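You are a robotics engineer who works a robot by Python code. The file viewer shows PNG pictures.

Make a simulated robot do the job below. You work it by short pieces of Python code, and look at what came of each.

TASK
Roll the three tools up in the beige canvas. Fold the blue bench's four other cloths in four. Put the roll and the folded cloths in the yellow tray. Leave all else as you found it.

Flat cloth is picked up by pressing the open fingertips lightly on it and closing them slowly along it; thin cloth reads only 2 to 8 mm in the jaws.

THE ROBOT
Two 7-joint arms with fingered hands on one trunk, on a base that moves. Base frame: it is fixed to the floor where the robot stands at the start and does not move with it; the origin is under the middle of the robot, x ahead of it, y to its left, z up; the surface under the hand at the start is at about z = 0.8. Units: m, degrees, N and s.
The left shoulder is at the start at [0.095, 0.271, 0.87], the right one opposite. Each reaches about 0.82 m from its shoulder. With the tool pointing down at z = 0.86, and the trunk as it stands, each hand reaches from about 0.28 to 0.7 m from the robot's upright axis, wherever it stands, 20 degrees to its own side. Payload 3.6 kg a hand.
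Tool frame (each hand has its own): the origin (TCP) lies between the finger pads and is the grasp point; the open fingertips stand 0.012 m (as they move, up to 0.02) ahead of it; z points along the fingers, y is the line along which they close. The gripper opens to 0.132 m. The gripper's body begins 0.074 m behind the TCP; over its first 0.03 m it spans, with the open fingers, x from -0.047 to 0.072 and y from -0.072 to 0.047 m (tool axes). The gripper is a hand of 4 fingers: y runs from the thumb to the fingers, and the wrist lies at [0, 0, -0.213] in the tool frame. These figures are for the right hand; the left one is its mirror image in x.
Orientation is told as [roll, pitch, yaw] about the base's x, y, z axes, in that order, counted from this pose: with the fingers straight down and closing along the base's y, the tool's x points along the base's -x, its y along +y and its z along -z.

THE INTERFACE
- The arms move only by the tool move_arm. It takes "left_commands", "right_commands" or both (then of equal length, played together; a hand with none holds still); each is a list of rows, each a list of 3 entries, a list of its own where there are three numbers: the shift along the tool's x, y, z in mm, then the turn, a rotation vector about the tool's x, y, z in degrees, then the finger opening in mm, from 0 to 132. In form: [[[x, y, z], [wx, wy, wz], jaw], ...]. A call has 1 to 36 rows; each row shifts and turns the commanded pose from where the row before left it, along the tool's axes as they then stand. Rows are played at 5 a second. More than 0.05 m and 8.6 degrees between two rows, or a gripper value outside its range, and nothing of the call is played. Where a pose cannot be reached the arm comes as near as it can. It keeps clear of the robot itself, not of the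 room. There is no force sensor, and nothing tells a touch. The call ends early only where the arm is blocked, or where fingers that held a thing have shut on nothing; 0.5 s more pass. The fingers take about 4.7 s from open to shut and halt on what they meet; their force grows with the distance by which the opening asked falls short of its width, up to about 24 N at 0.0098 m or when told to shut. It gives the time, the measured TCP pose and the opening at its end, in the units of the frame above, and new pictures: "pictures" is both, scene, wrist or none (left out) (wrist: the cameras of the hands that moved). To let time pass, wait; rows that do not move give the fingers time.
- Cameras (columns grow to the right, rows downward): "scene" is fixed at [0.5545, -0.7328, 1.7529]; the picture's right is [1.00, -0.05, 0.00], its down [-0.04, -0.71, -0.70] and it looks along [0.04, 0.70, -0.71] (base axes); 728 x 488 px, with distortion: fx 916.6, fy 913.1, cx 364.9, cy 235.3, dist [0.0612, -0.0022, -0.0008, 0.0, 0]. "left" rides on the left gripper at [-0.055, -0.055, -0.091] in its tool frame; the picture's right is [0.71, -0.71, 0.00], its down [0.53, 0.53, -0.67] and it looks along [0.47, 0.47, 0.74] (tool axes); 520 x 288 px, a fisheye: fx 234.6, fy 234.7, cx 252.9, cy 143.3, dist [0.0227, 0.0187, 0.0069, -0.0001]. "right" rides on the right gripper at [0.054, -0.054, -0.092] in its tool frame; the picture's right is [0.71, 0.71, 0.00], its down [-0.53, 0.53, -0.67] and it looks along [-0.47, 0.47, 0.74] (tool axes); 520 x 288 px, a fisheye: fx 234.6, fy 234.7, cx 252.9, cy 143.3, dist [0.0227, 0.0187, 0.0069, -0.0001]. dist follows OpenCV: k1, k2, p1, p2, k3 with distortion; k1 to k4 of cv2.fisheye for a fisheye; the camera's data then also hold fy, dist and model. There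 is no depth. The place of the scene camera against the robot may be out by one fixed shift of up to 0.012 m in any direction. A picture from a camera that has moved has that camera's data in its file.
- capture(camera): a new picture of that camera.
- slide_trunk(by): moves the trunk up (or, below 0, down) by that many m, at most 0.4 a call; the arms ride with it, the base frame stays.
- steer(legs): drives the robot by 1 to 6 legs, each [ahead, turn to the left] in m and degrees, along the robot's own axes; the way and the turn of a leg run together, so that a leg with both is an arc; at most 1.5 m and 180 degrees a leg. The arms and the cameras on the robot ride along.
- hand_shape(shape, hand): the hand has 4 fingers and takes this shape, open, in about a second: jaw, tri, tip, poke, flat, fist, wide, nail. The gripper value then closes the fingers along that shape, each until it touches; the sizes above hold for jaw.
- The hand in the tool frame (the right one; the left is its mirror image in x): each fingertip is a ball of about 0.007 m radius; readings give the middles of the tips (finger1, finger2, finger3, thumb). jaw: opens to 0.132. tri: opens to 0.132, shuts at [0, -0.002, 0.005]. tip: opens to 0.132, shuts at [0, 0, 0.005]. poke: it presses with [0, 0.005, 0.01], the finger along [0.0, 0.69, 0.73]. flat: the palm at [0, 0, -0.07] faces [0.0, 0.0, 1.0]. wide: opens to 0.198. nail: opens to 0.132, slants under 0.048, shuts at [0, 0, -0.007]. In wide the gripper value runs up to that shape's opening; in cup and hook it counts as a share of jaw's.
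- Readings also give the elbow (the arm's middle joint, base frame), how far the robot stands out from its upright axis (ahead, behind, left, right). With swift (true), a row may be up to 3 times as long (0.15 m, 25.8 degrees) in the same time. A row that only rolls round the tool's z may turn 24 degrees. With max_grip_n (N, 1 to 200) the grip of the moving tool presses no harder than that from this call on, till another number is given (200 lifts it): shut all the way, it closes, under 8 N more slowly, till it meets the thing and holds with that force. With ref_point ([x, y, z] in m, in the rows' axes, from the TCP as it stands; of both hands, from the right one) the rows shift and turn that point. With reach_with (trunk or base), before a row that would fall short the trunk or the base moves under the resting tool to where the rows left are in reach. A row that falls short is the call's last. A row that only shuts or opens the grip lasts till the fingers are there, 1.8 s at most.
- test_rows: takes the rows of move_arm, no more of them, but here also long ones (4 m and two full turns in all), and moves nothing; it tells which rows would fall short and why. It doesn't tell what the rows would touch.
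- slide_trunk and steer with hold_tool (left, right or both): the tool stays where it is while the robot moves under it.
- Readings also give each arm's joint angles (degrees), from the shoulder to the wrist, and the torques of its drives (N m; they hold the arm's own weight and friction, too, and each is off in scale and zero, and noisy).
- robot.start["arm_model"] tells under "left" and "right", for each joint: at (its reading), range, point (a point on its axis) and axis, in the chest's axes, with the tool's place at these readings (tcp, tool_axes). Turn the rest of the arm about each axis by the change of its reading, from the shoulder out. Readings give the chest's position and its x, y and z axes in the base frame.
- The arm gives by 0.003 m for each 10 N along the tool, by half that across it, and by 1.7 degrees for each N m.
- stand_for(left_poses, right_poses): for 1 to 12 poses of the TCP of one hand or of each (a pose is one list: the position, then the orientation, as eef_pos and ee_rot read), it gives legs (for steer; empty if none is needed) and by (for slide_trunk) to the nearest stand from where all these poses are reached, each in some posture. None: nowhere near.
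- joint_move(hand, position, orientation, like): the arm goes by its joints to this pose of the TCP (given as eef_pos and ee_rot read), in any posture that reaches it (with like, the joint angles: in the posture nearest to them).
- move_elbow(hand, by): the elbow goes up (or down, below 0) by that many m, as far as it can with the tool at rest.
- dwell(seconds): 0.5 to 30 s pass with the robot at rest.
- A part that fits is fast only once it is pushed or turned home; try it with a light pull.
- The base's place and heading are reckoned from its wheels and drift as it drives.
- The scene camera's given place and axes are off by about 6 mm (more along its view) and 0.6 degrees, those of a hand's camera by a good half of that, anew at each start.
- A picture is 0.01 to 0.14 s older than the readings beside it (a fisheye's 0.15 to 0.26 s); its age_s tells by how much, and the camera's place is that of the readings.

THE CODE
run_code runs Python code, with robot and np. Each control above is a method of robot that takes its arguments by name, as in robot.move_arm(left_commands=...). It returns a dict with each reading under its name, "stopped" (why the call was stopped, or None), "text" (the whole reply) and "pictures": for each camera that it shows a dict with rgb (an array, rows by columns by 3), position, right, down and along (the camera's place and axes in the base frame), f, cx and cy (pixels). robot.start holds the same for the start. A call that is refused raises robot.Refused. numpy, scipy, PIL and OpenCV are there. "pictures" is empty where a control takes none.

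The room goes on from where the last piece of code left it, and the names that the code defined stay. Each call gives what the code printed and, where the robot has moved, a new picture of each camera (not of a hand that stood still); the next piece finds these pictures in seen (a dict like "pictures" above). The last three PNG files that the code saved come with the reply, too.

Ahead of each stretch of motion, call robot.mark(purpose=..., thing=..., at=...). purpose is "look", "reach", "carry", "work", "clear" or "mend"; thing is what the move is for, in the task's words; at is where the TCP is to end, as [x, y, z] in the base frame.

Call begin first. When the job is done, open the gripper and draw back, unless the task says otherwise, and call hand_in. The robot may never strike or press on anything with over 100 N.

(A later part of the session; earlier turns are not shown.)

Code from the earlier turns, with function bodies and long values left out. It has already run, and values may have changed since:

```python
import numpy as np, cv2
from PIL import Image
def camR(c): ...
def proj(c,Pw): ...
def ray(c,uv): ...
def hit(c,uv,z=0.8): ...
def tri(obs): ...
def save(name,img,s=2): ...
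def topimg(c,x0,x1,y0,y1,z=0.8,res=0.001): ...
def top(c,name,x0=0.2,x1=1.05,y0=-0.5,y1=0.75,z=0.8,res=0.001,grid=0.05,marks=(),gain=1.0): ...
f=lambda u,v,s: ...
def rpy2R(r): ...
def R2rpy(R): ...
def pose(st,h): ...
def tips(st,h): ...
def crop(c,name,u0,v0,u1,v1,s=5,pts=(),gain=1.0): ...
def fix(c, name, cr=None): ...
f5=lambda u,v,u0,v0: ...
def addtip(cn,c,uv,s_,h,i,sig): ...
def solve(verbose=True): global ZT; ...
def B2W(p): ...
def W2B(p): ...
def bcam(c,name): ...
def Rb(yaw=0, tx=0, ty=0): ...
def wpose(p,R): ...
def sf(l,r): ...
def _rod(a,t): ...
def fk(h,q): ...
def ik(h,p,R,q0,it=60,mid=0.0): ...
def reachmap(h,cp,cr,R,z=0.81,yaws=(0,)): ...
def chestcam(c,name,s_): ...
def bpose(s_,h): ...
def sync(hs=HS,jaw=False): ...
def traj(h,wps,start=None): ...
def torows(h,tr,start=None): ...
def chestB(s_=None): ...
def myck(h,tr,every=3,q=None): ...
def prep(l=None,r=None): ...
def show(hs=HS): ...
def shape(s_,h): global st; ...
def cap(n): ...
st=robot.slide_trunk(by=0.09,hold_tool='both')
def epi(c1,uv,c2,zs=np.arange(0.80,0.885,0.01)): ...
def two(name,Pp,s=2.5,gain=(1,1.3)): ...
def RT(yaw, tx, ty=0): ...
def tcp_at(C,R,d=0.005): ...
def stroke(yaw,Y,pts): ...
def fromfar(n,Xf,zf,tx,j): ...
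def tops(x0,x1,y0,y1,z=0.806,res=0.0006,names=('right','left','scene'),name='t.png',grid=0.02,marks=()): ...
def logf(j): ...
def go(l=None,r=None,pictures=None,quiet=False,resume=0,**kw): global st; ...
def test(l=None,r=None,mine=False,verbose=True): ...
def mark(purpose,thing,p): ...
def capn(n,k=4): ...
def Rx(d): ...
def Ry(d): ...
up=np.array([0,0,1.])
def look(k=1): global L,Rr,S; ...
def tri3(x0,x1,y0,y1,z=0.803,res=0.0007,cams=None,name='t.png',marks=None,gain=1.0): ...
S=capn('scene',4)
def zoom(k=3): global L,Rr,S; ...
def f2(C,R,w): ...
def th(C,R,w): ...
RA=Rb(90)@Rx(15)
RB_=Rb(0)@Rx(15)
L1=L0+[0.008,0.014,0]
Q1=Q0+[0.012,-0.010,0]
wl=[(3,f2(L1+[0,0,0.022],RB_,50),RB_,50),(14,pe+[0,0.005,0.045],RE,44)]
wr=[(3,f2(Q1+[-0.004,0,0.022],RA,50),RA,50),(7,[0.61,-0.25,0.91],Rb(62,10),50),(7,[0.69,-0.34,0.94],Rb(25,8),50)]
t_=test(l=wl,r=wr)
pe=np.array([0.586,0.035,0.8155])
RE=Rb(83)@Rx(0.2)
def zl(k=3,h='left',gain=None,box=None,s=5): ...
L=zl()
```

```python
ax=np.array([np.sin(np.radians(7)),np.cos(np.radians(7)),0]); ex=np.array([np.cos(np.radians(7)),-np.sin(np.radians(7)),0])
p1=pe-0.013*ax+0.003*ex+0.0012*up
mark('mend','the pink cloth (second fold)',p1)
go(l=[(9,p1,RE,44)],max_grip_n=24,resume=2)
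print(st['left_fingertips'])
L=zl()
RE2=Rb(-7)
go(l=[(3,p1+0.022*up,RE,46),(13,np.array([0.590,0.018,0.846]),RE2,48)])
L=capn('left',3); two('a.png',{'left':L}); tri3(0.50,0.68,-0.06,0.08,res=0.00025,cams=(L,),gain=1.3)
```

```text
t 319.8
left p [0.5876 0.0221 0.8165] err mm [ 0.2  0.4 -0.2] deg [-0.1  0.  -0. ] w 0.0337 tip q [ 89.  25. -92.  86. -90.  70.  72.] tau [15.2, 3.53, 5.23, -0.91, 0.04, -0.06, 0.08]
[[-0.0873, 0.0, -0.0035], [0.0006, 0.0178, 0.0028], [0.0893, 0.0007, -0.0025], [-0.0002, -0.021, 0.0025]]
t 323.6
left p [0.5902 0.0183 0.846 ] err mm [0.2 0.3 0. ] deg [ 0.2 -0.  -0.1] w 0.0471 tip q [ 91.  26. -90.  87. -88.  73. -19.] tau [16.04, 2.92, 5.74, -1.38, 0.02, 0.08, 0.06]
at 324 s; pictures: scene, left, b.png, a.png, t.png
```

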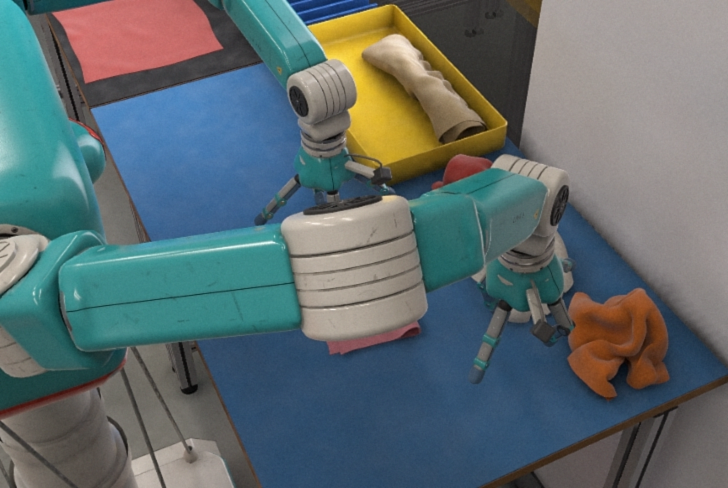

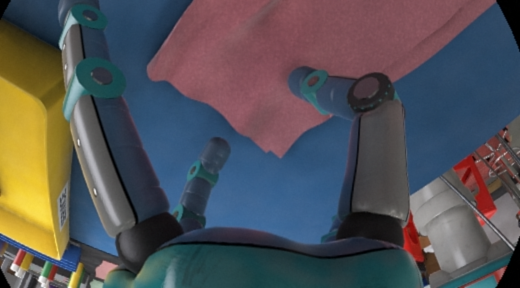

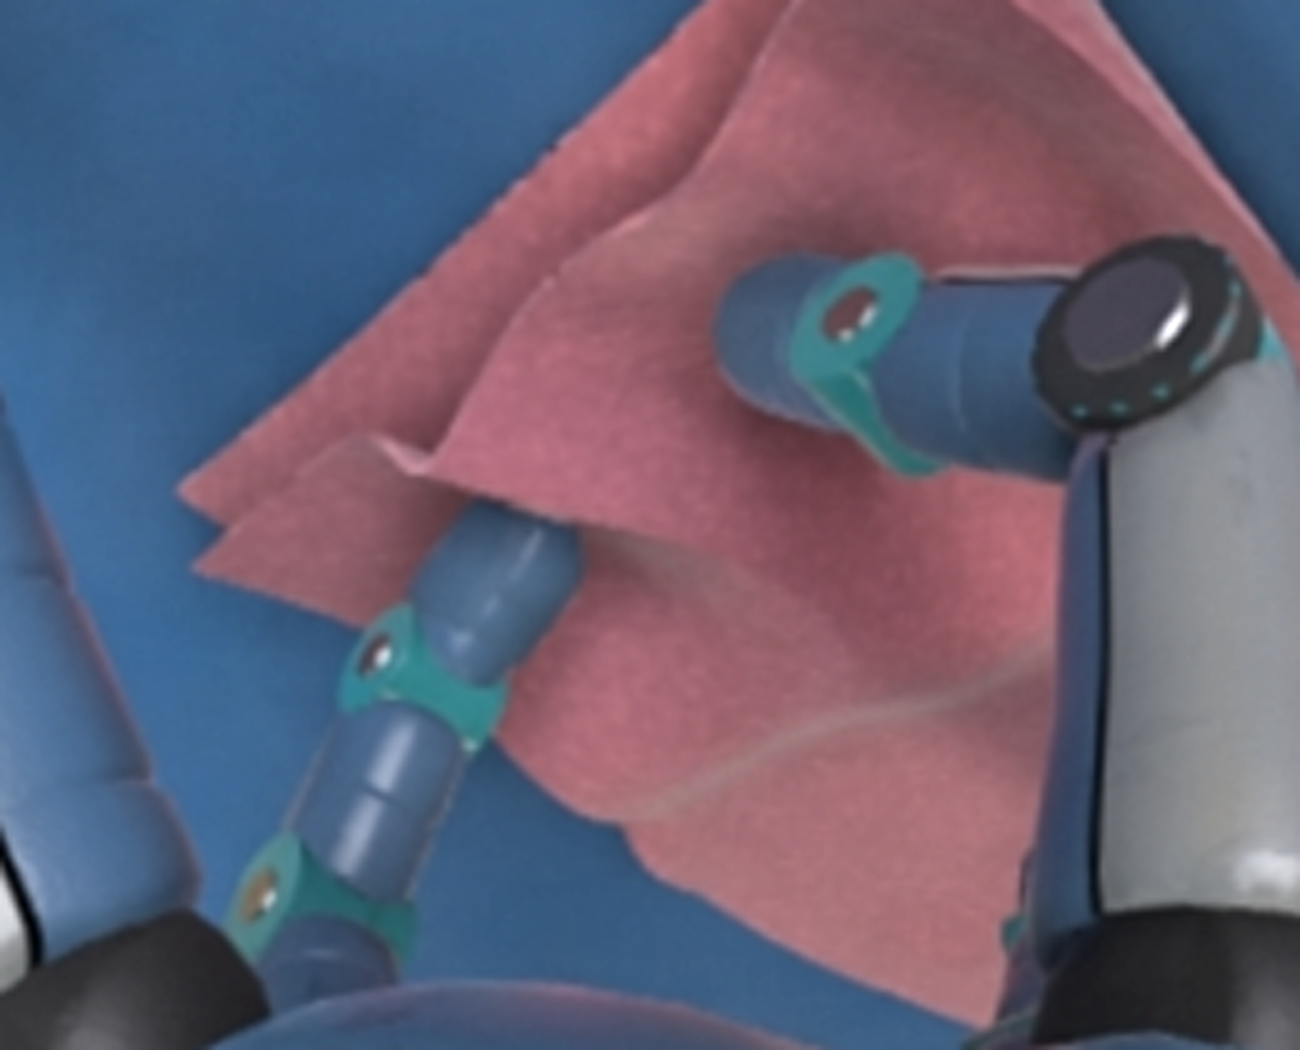

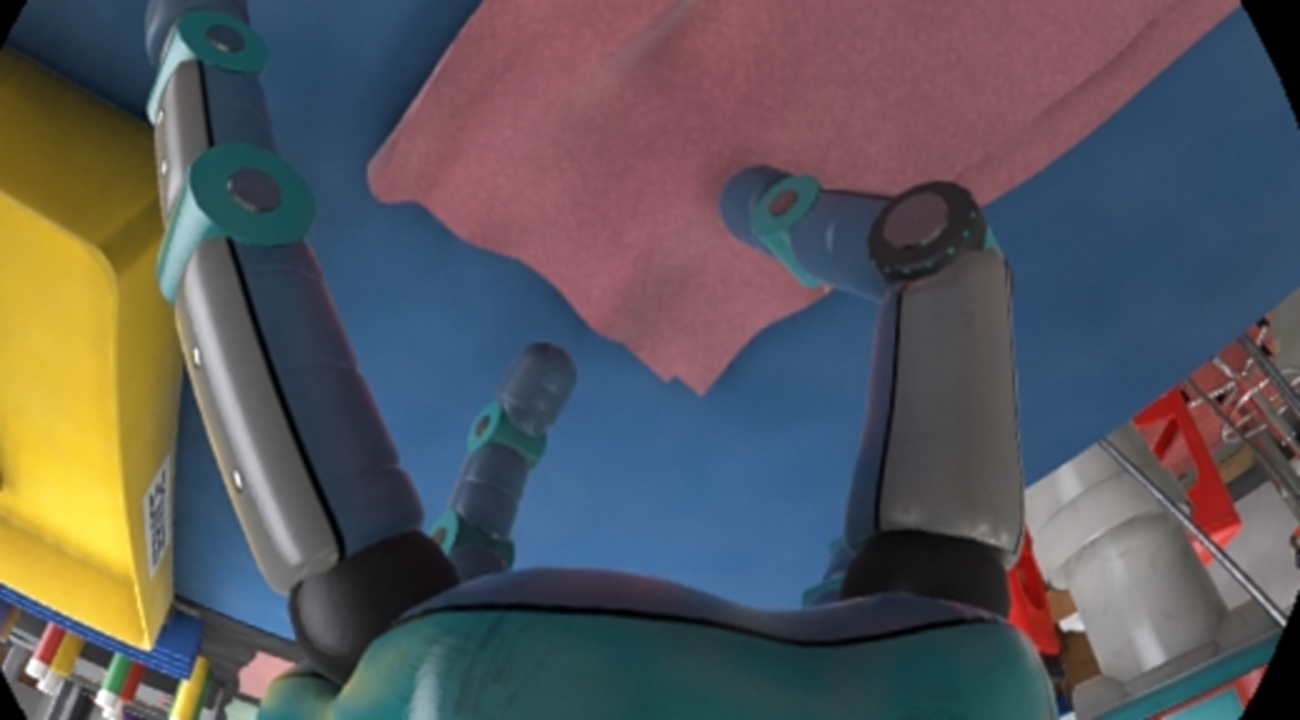

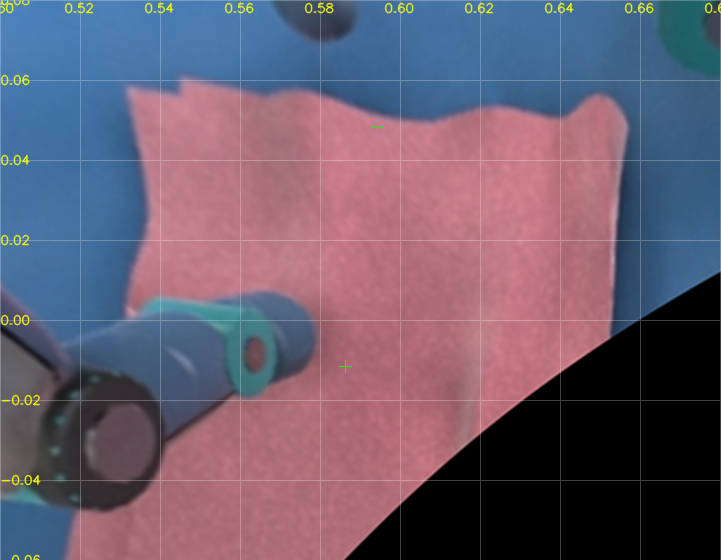

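```python
pe=np.array([0.5925,0.027,0.8163]); RE2=Rb(-7)@Rx(1.6)
mark('reach','the pink cloth (second fold)',pe)
go(l=[(3,pe+0.010*up,RE2,50),(3,pe,RE2,50)],max_grip_n=24)
print(st['left_fingertips'])
L0_=capn('left',2)
go(l=[(12,pe,RE2,26)],max_grip_n=6,resume=2)
print(st['left_fingertips'])
L=capn('left',3)
Image.fromarray(np.hstack([crop(c,None,130,30,390,240,3,gain=1.4) for c in (L0_,L)])).save('b.png')
Rr=capn('right',3); crop(Rr,'a.png',320,110,420,250,7,gain=1.6)
```

```text
t 325.1
left p [0.5932 0.0273 0.8174] err mm [0.7 0.3 1.1] deg [ 0.3  0.1 -0.1] w 0.0495 tip q [ 87.  26. -91.  86. -90.  70. -20.] tau [14.31, 2.99, 4.49, -0.48, 0.05, -0.29, 0.12]
[[-0.096, -0.0002, -0.0082], [0.0003, 0.0314, 0.0052], [0.0962, -0.0004, -0.0093], [-0.0002, -0.0307, 0.0055]]
t 328.2
left p [0.5926 0.0272 0.8161] err mm [ 0.1  0.2 -0.2] deg [ 0.2  0.2 -0.1] w 0.0244 tip q [ 87.  26. -91.  86. -90.  70. -20.] tau [15.18, 2.69, 5.42, -0.97, -0.02, -0.06, 0.07]
[[-0.0886, -0.0001, -0.0034], [-0.0002, 0.0117, 0.0024], [0.0876, 0.0004, -0.0023], [-0.0004, -0.0155, 0.0031]]
at 329 s; pictures: scene, left, b.png, a.png
```

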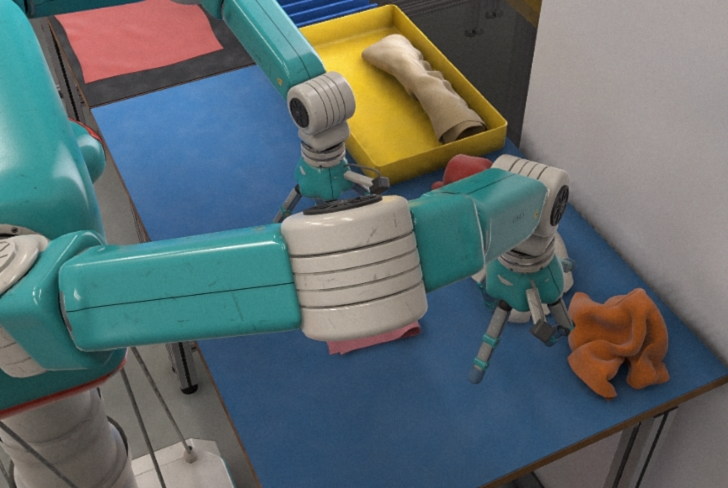

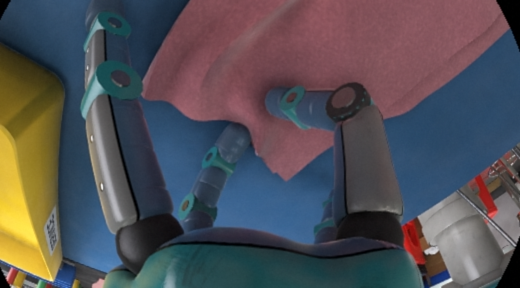

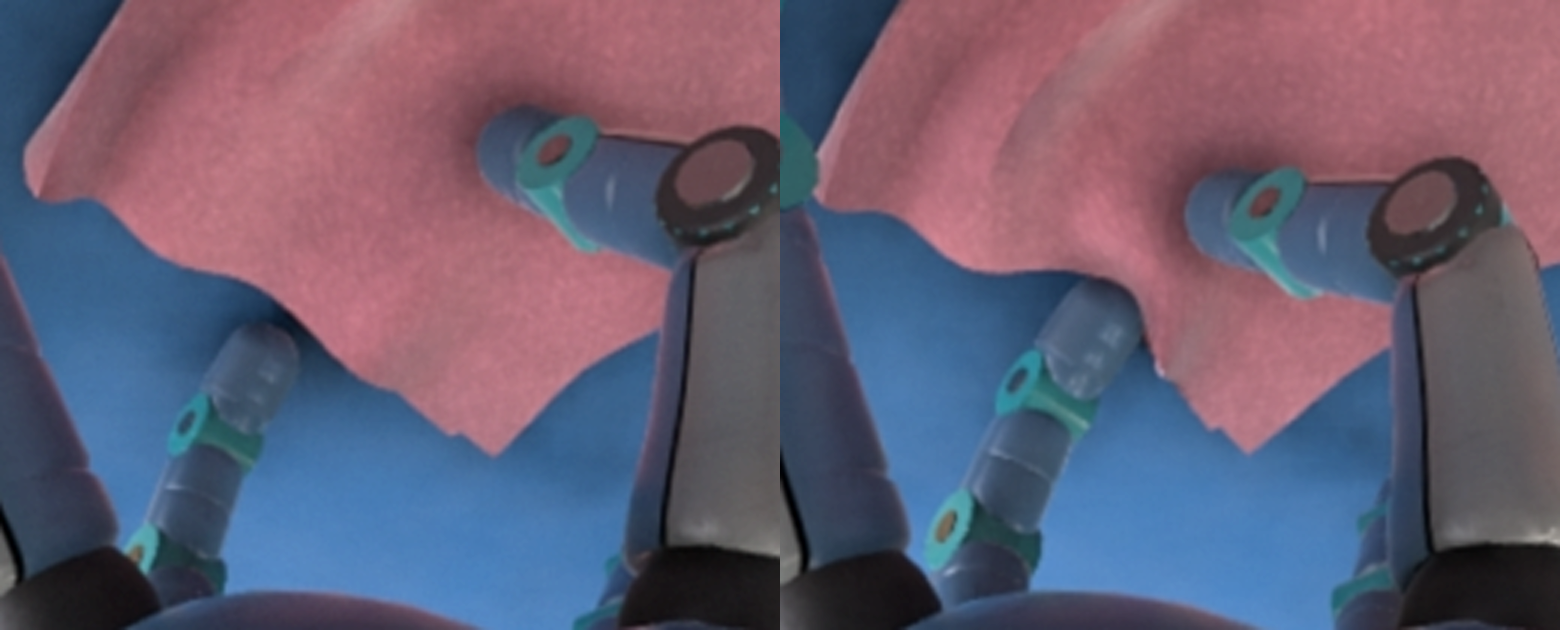

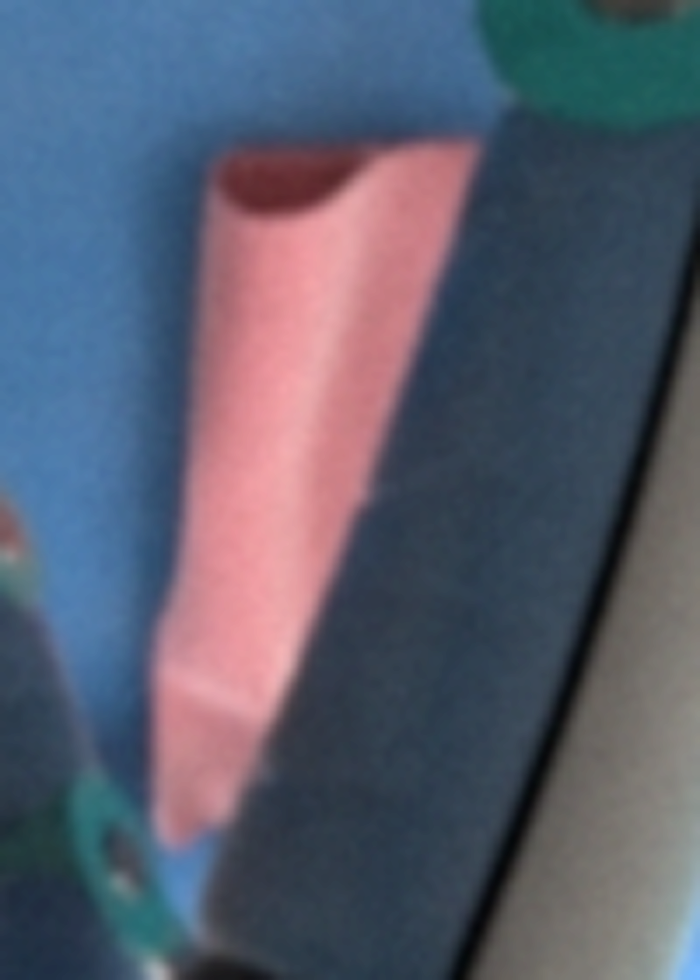

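```python
p2=pe-0.0015*up
go(l=[(2,p2,RE2,20),(8,p2,RE2,0)],max_grip_n=8,resume=2)
go(l=[(2,p2,RE2,0)],max_grip_n=24,resume=2)
print(st['left_fingertips'])
L0_=capn('left',2)
go(l=[(6,pe+0.03*up-0.005*ax,RE2,0)],resume=2)
print(st['left_fingertips'])
L=capn('left',3)
Image.fromarray(np.hstack([crop(c,None,130,30,390,240,3,gain=1.4) for c in (L0_,L)])).save('b.png')
Rr=capn('right',3); crop(Rr,'a.png',320,110,420,270,6,gain=1.6)
```

```text
t 330.9
left p [0.5924 0.0273 0.8158] err mm [-0.1  0.3  1. ] deg [ 0.1  0.2 -0.1] w 0.0119 tip q [ 87.  26. -91.  86. -90.  70. -20.] tau [14.34, 3.82, 4.53, -1.03, -0.12, 0.1, 0.07]
t 331.8
left p [0.5925 0.0272 0.8159] err mm [0.  0.2 1.1] deg [ 0.1  0.1 -0.1] w 0.0117 tip q [ 87.  26. -91.  86. -90.  70. -20.] tau [14.12, 3.51, 4.25, -1.04, -0.1, 0.18, 0.08]
[[-0.0816, -0.0003, 0.0021], [0.0007, 0.0051, 0.0003], [0.0752, -0.0002, 0.0033], [-0.0004, -0.0077, 0.0024]]
t 333.3
left p [0.5917 0.0228 0.8461] err mm [-0.2  0.8 -0.2] deg [ 0.2  0.1 -0.1] w 0.0114 tip q [ 90.  27. -89.  88. -88.  72. -20.] tau [15.77, 3.65, 5.55, -1.01, 0.02, 0.04, 0.07]
[[-0.0811, -0.0001, 0.0021], [0.0007, 0.0051, 0.0003], [0.0763, -0.0004, 0.0046], [-0.0004, -0.0078, 0.0018]]
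at 333 s; pictures: scene, left, b.png, a.png
```

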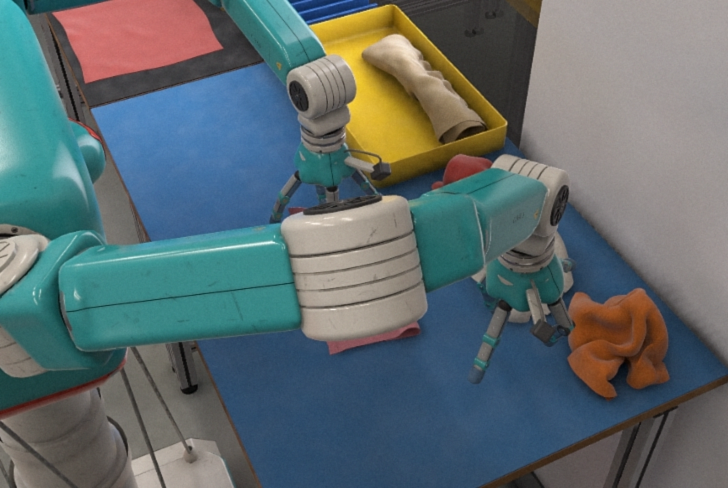

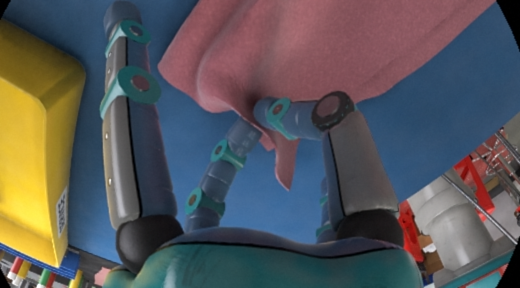

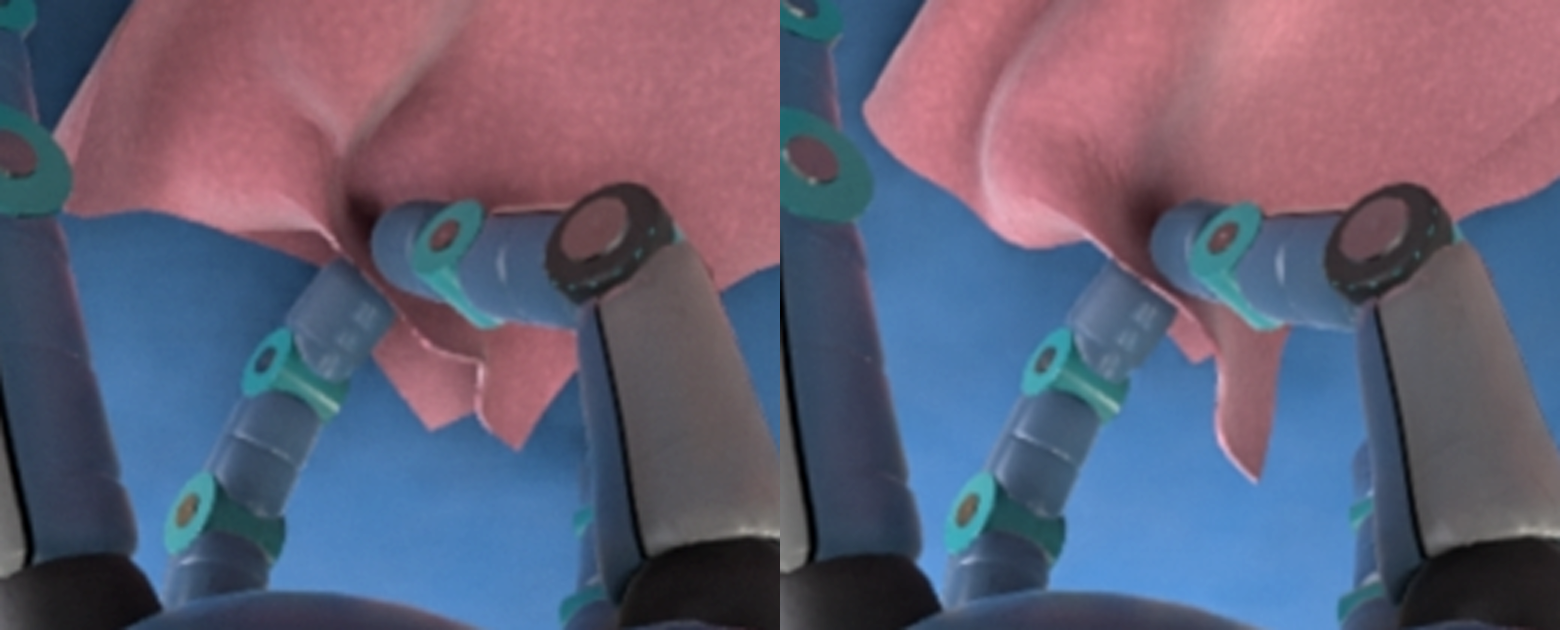

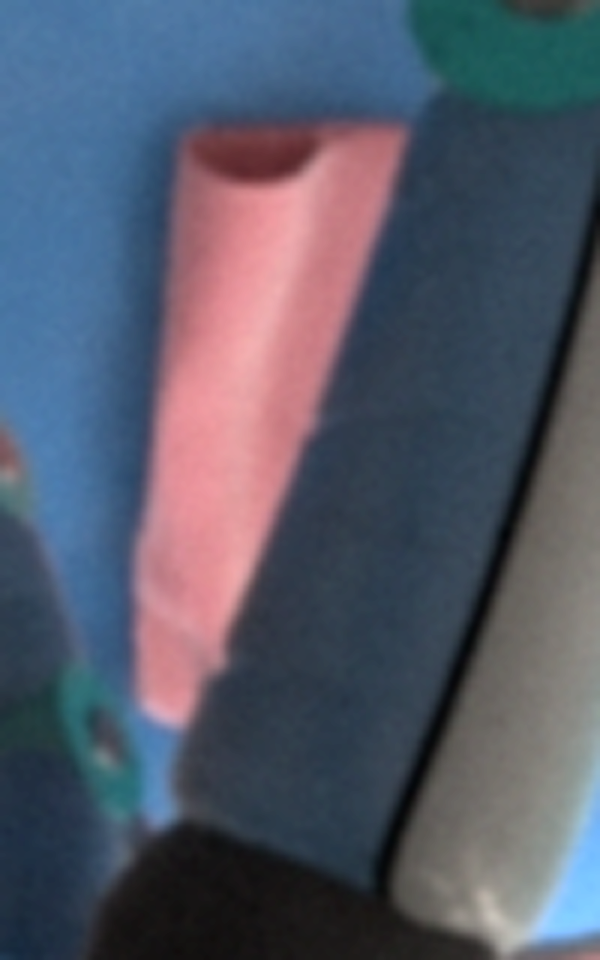

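```python
print(hit(L,(271.7,150.7),0.803), hit(L0_,(130+431/3,30+431/3),0.803), hit(L0_,(130+333/3,30+262/3),0.803), hit(L0_,(130+375/3,30+355/3),0.803),hit(L0_,(130+255/3,30+242/3),0.803))
tri3(0.50,0.68,-0.06,0.10,res=0.0003,cams=(L0_,L),gain=1.3)
```

```text
[0.5445 0.0592 0.803 ] [0.55   0.0595 0.803 ] [0.5963 0.035  0.803 ] [0.5754 0.0486 0.803 ] [0.6104 0.04   0.803 ]
at 333 s; pictures: t.png
```

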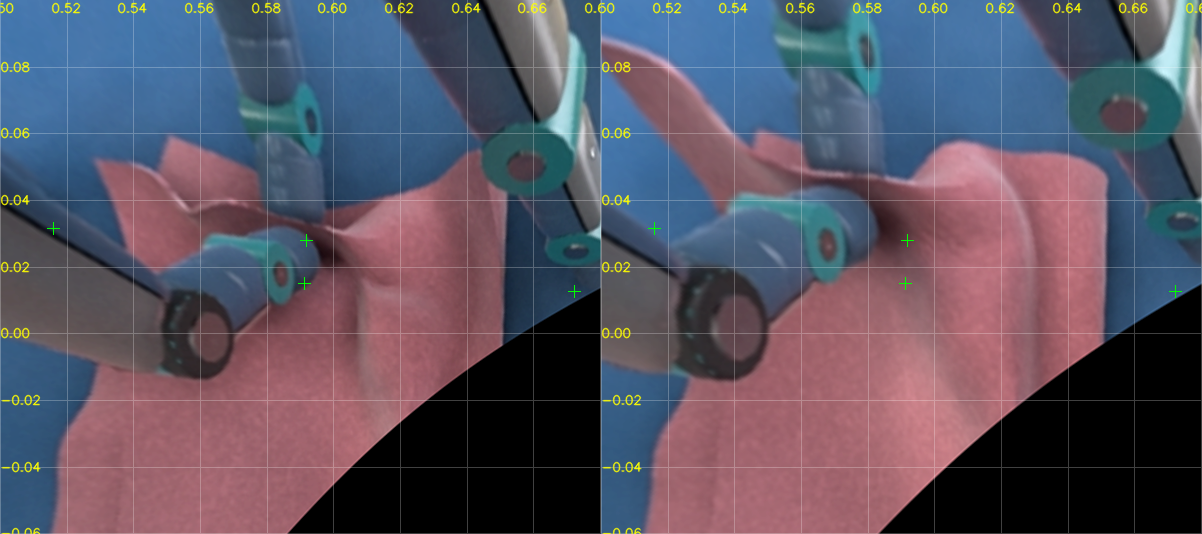

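```python
RE2=Rb(-7)@Rx(1.6)
O0=np.array([0.596,0.052,0.0]); w0=44
def ctr(w): # hand centre that keeps the inner tip in place
    I=O0-ax*(w0/1000+0.014); return I+ax*(w/2000+0.007)
z0=0.8168
mark('mend','the pink cloth (second fold)',ctr(0)+z0*up)
go(l=[(4,O0-ax*0.007+0.832*up,RE2,0)],quiet=True,resume=2)
go(l=[(8,ctr(w0)+0.830*up,RE2,w0),(3,None,None,w0)],resume=2)
print(st['left_fingertips'])
L0_=capn('left',2)
go(l=[(4,ctr(w0)+z0*up,RE2,w0)],resume=2)
print(st['left_fingertips'])
L=capn('left',3)
Image.fromarray(np.hstack([crop(c,None,130,30,390,240,3,gain=1.4) for c in (L0_,L)])).save('b.png')
```

```text
t 337.3
left p [0.5925 0.0239 0.8298] err mm [ 0.   0.7 -0.2] deg [ 0.2  0.2 -0.1] w 0.0425 tip q [ 88.  26. -90.  87. -89.  71. -20.] tau [15.39, 3.87, 5.51, -1.07, -0.04, -0.02, 0.08]
[[-0.0921, 0.0005, -0.0053], [0.0004, 0.0283, 0.0061], [0.0961, 0.0, -0.0103], [-0.0004, -0.0287, 0.0046]]
t 338.4
left p [0.593  0.0237 0.8174] err mm [0.5 0.5 0.6] deg [ 0.2  0.1 -0.1] w 0.0429 tip q [ 87.  26. -91.  86. -90.  70. -20.] tau [14.35, 3.48, 4.77, -0.65, -0.05, -0.07, 0.08]
[[-0.0921, 0.0005, -0.0053], [0.0, 0.0279, 0.0056], [0.0961, 0.0, -0.0103], [-0.0004, -0.0287, 0.0046]]
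at 338 s; pictures: scene, left, b.png
```

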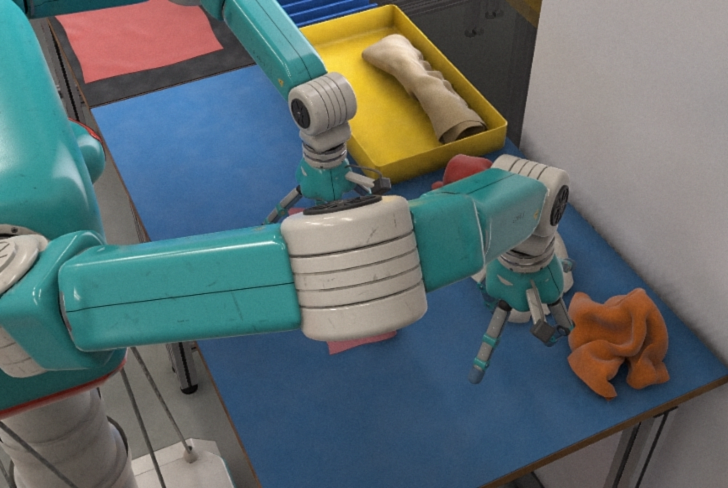

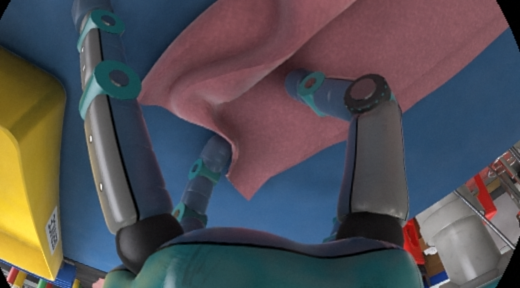

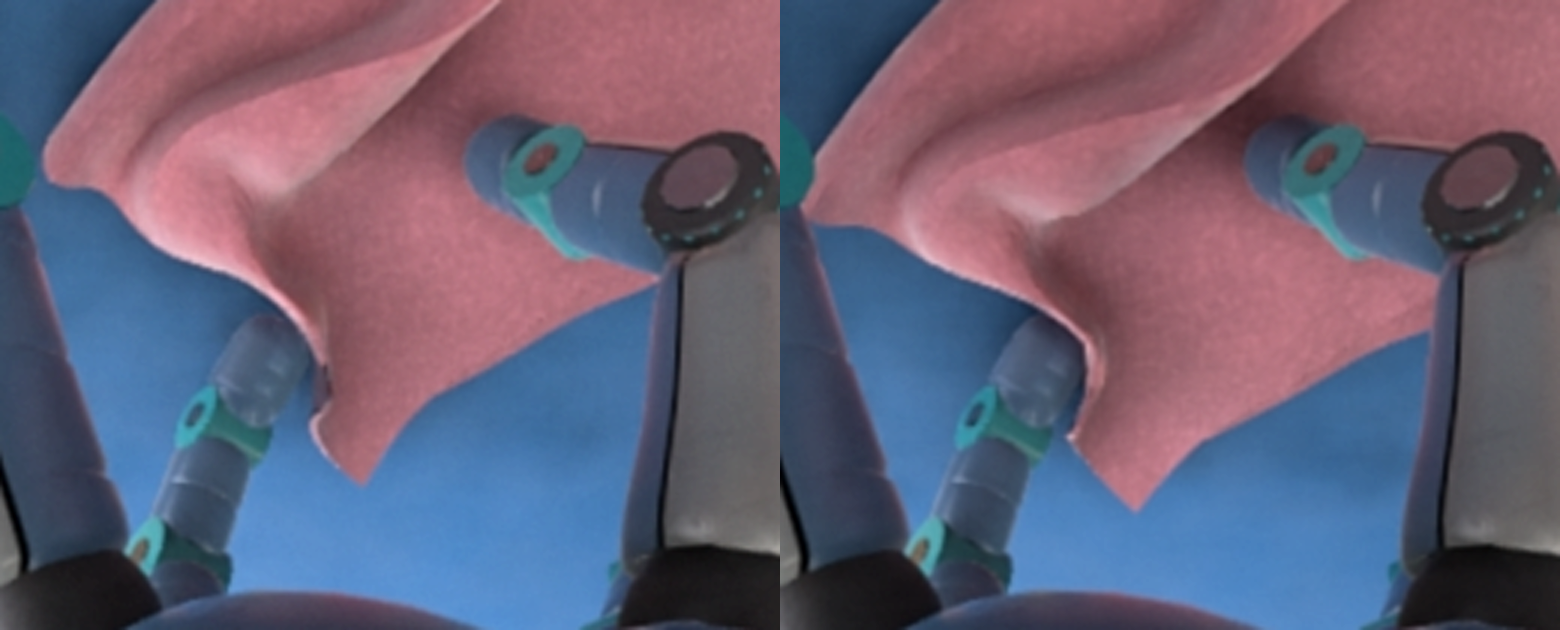

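```python
look(3); tri3(0.48,0.70,-0.23,0.11,res=0.0006,gain=1.3)
crop(Rr,'a.png',320,110,420,270,6,gain=1.6)
```

```text
at 338 s; pictures: b.png, t.png, a.png
```

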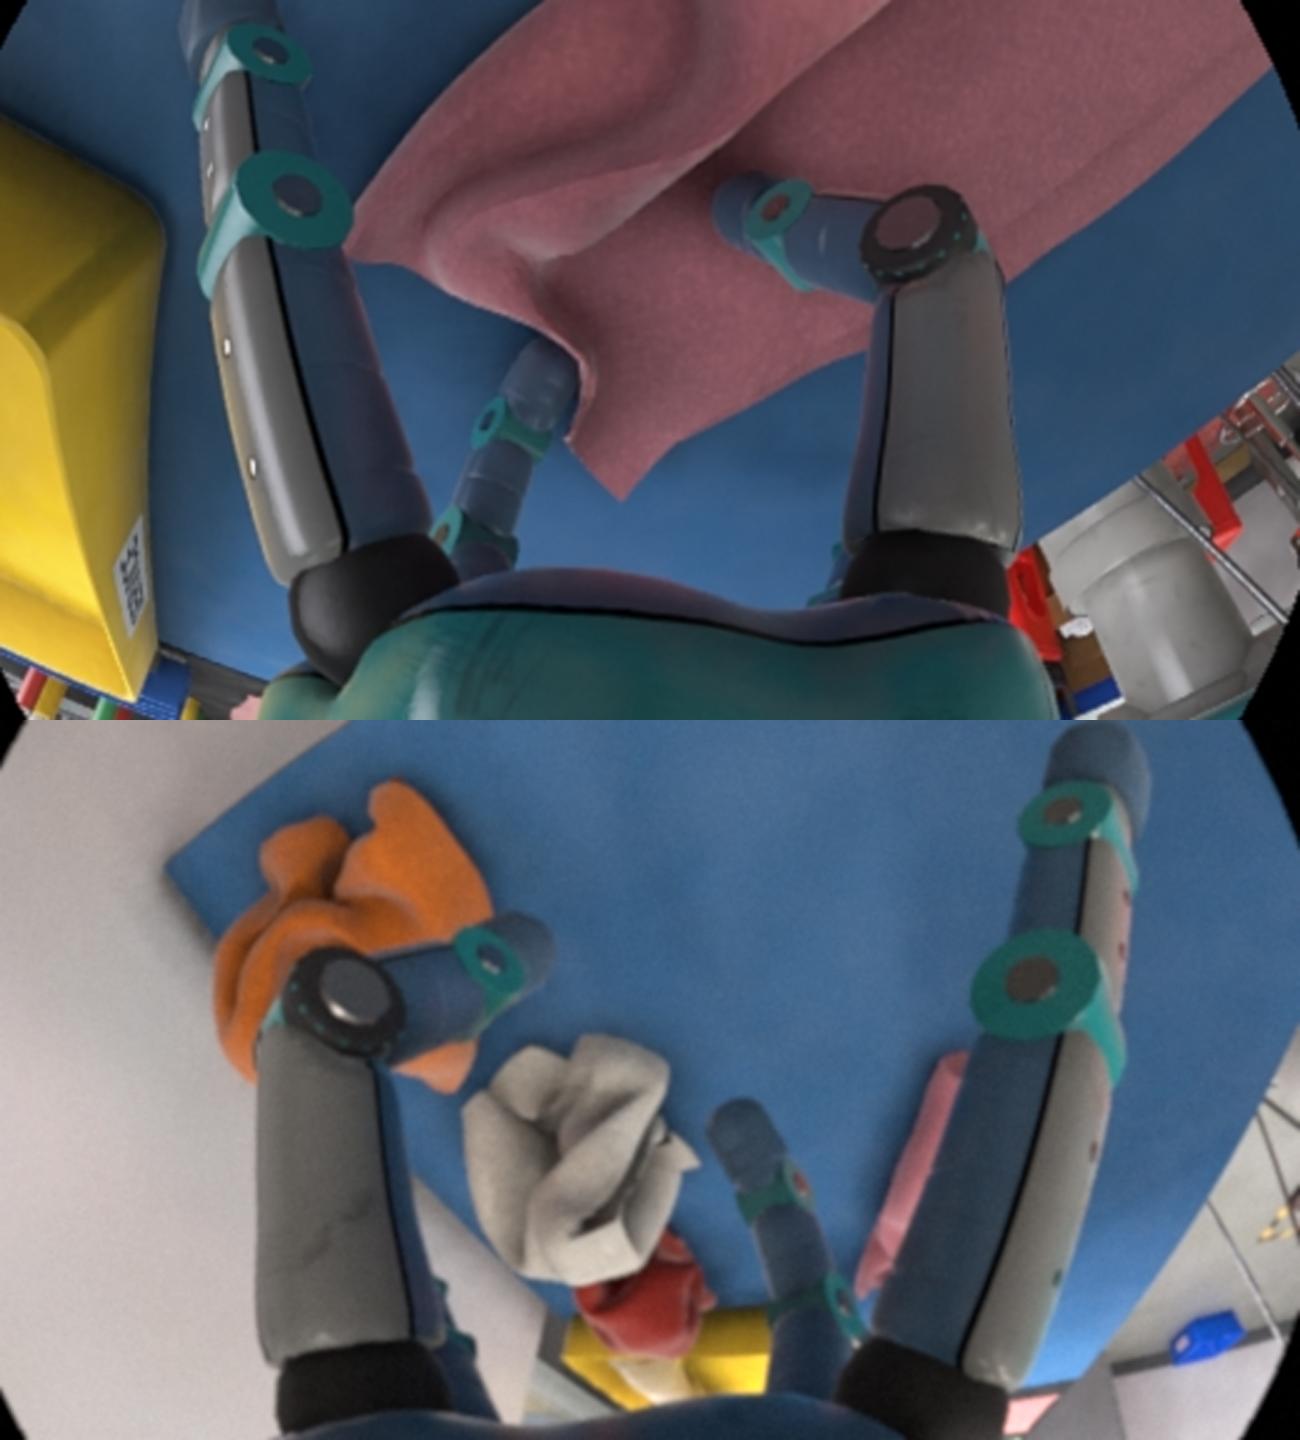

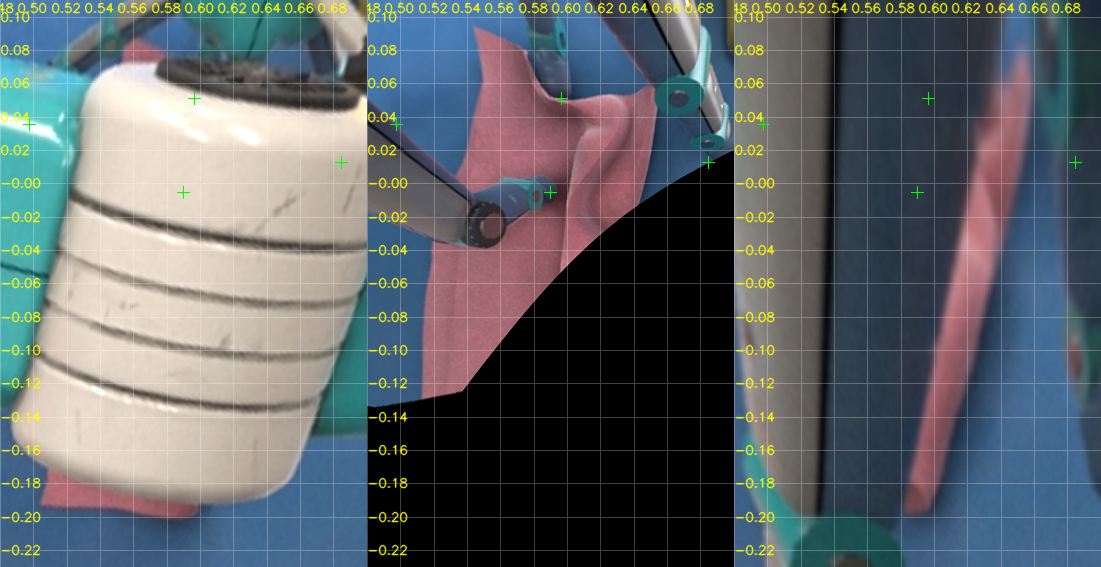

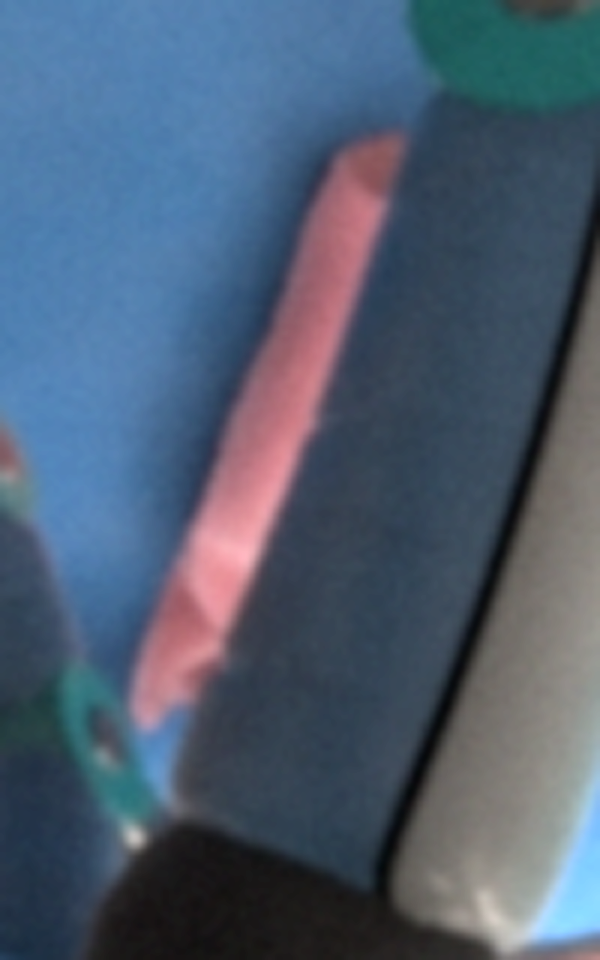

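```python
def ctrO(w,O=None): return (O0 if O is None else O)-ax*(w/2000+0.007)
go(l=[(10,ctrO(72)+z0*up,RE2,72)],resume=2)
print(st['left_fingertips'])
look(3); tri3(0.48,0.70,-0.23,0.11,res=0.0006,gain=1.3)
```

```text
t 340.9
left p [0.591  0.0094 0.8178] err mm [0.3 0.1 1. ] deg [ 0.4  0.1 -0.1] w 0.0739 tip q [ 88.  23. -90.  84. -90.  71. -20.] tau [14.56, 3.28, 4.59, -0.83, -0.11, -0.06, 0.05]
[[-0.0901, 0.0003, -0.0039], [-0.0006, 0.0448, 0.0046], [0.0961, 0.0, -0.0103], [0.0003, -0.0424, 0.0051]]
at 342 s; pictures: scene, left, b.png, t.png
```

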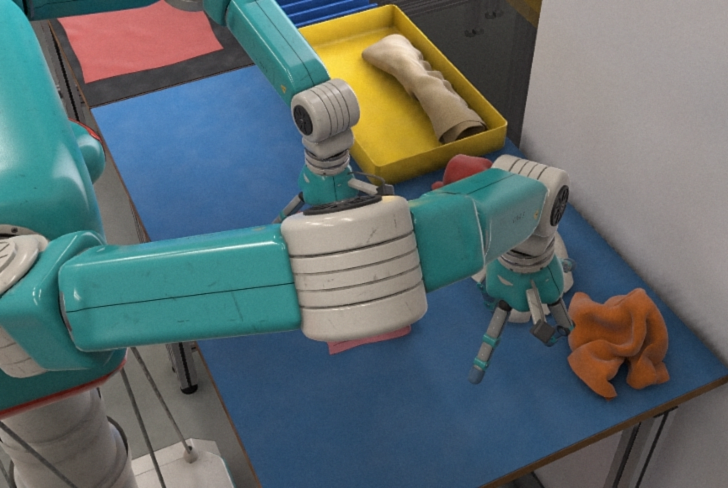

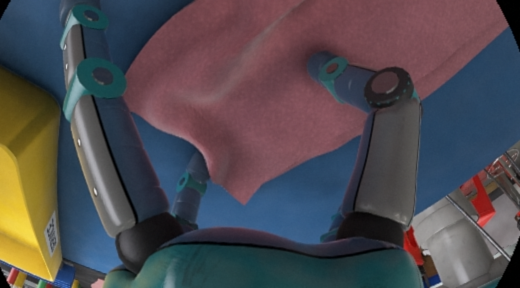

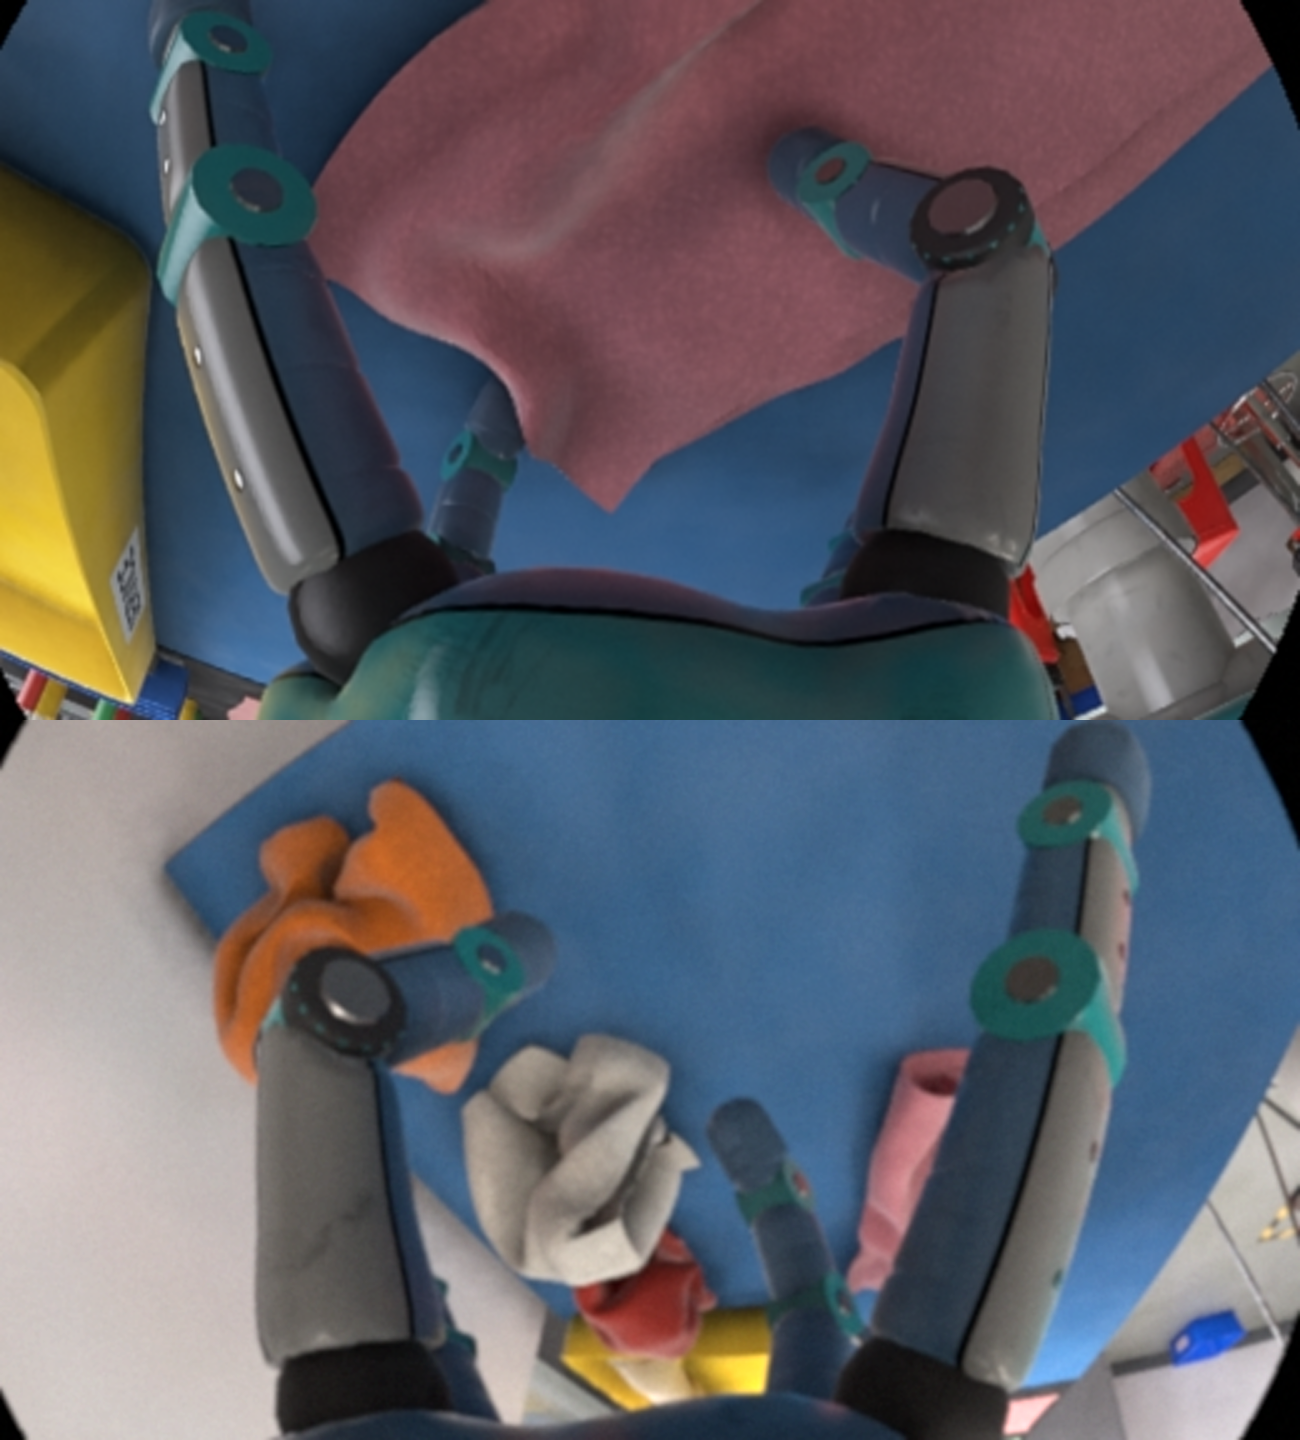

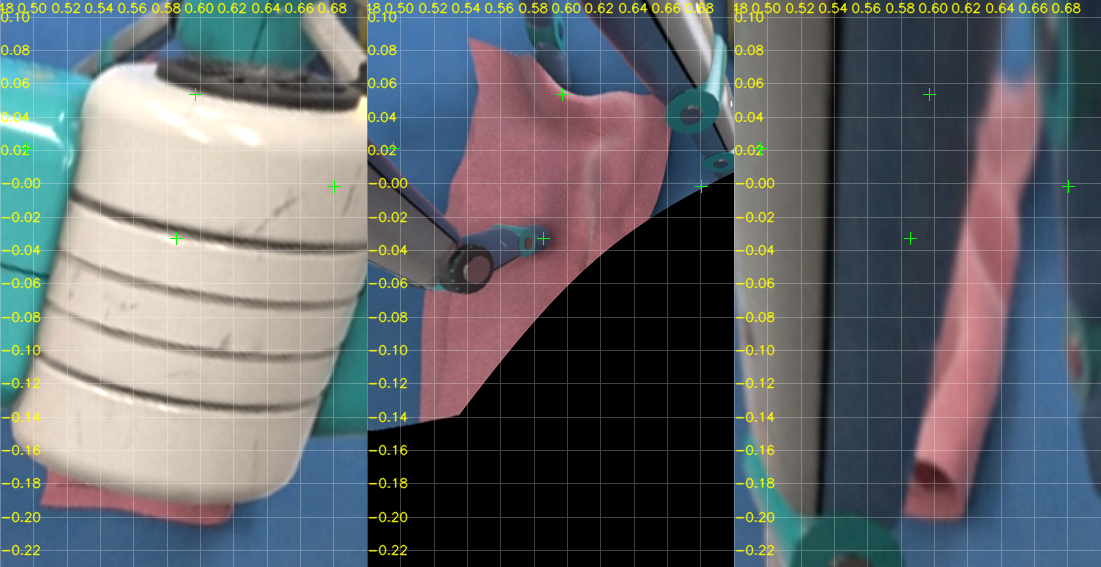

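```python
go(l=[(4,ctrO(72)+0.845*up+0.004*ax,RE2,72),(6,ctrO(46)+0.852*up+0.012*ax,RE2,46)],resume=2)
look(3); tri3(0.48,0.70,-0.23,0.11,res=0.0006,gain=1.3)
```

```text
t 344.7
left p [0.5941 0.0345 0.8523] err mm [0.3 0.3 0.3] deg [ 0.2  0.1 -0.1] w 0.0462 tip q [ 90.  29. -89.  89. -88.  73. -20.] tau [14.98, 3.1, 5.28, -0.84, -0.12, -0.1, 0.12]
at 345 s; pictures: scene, left, b.png, t.png
```

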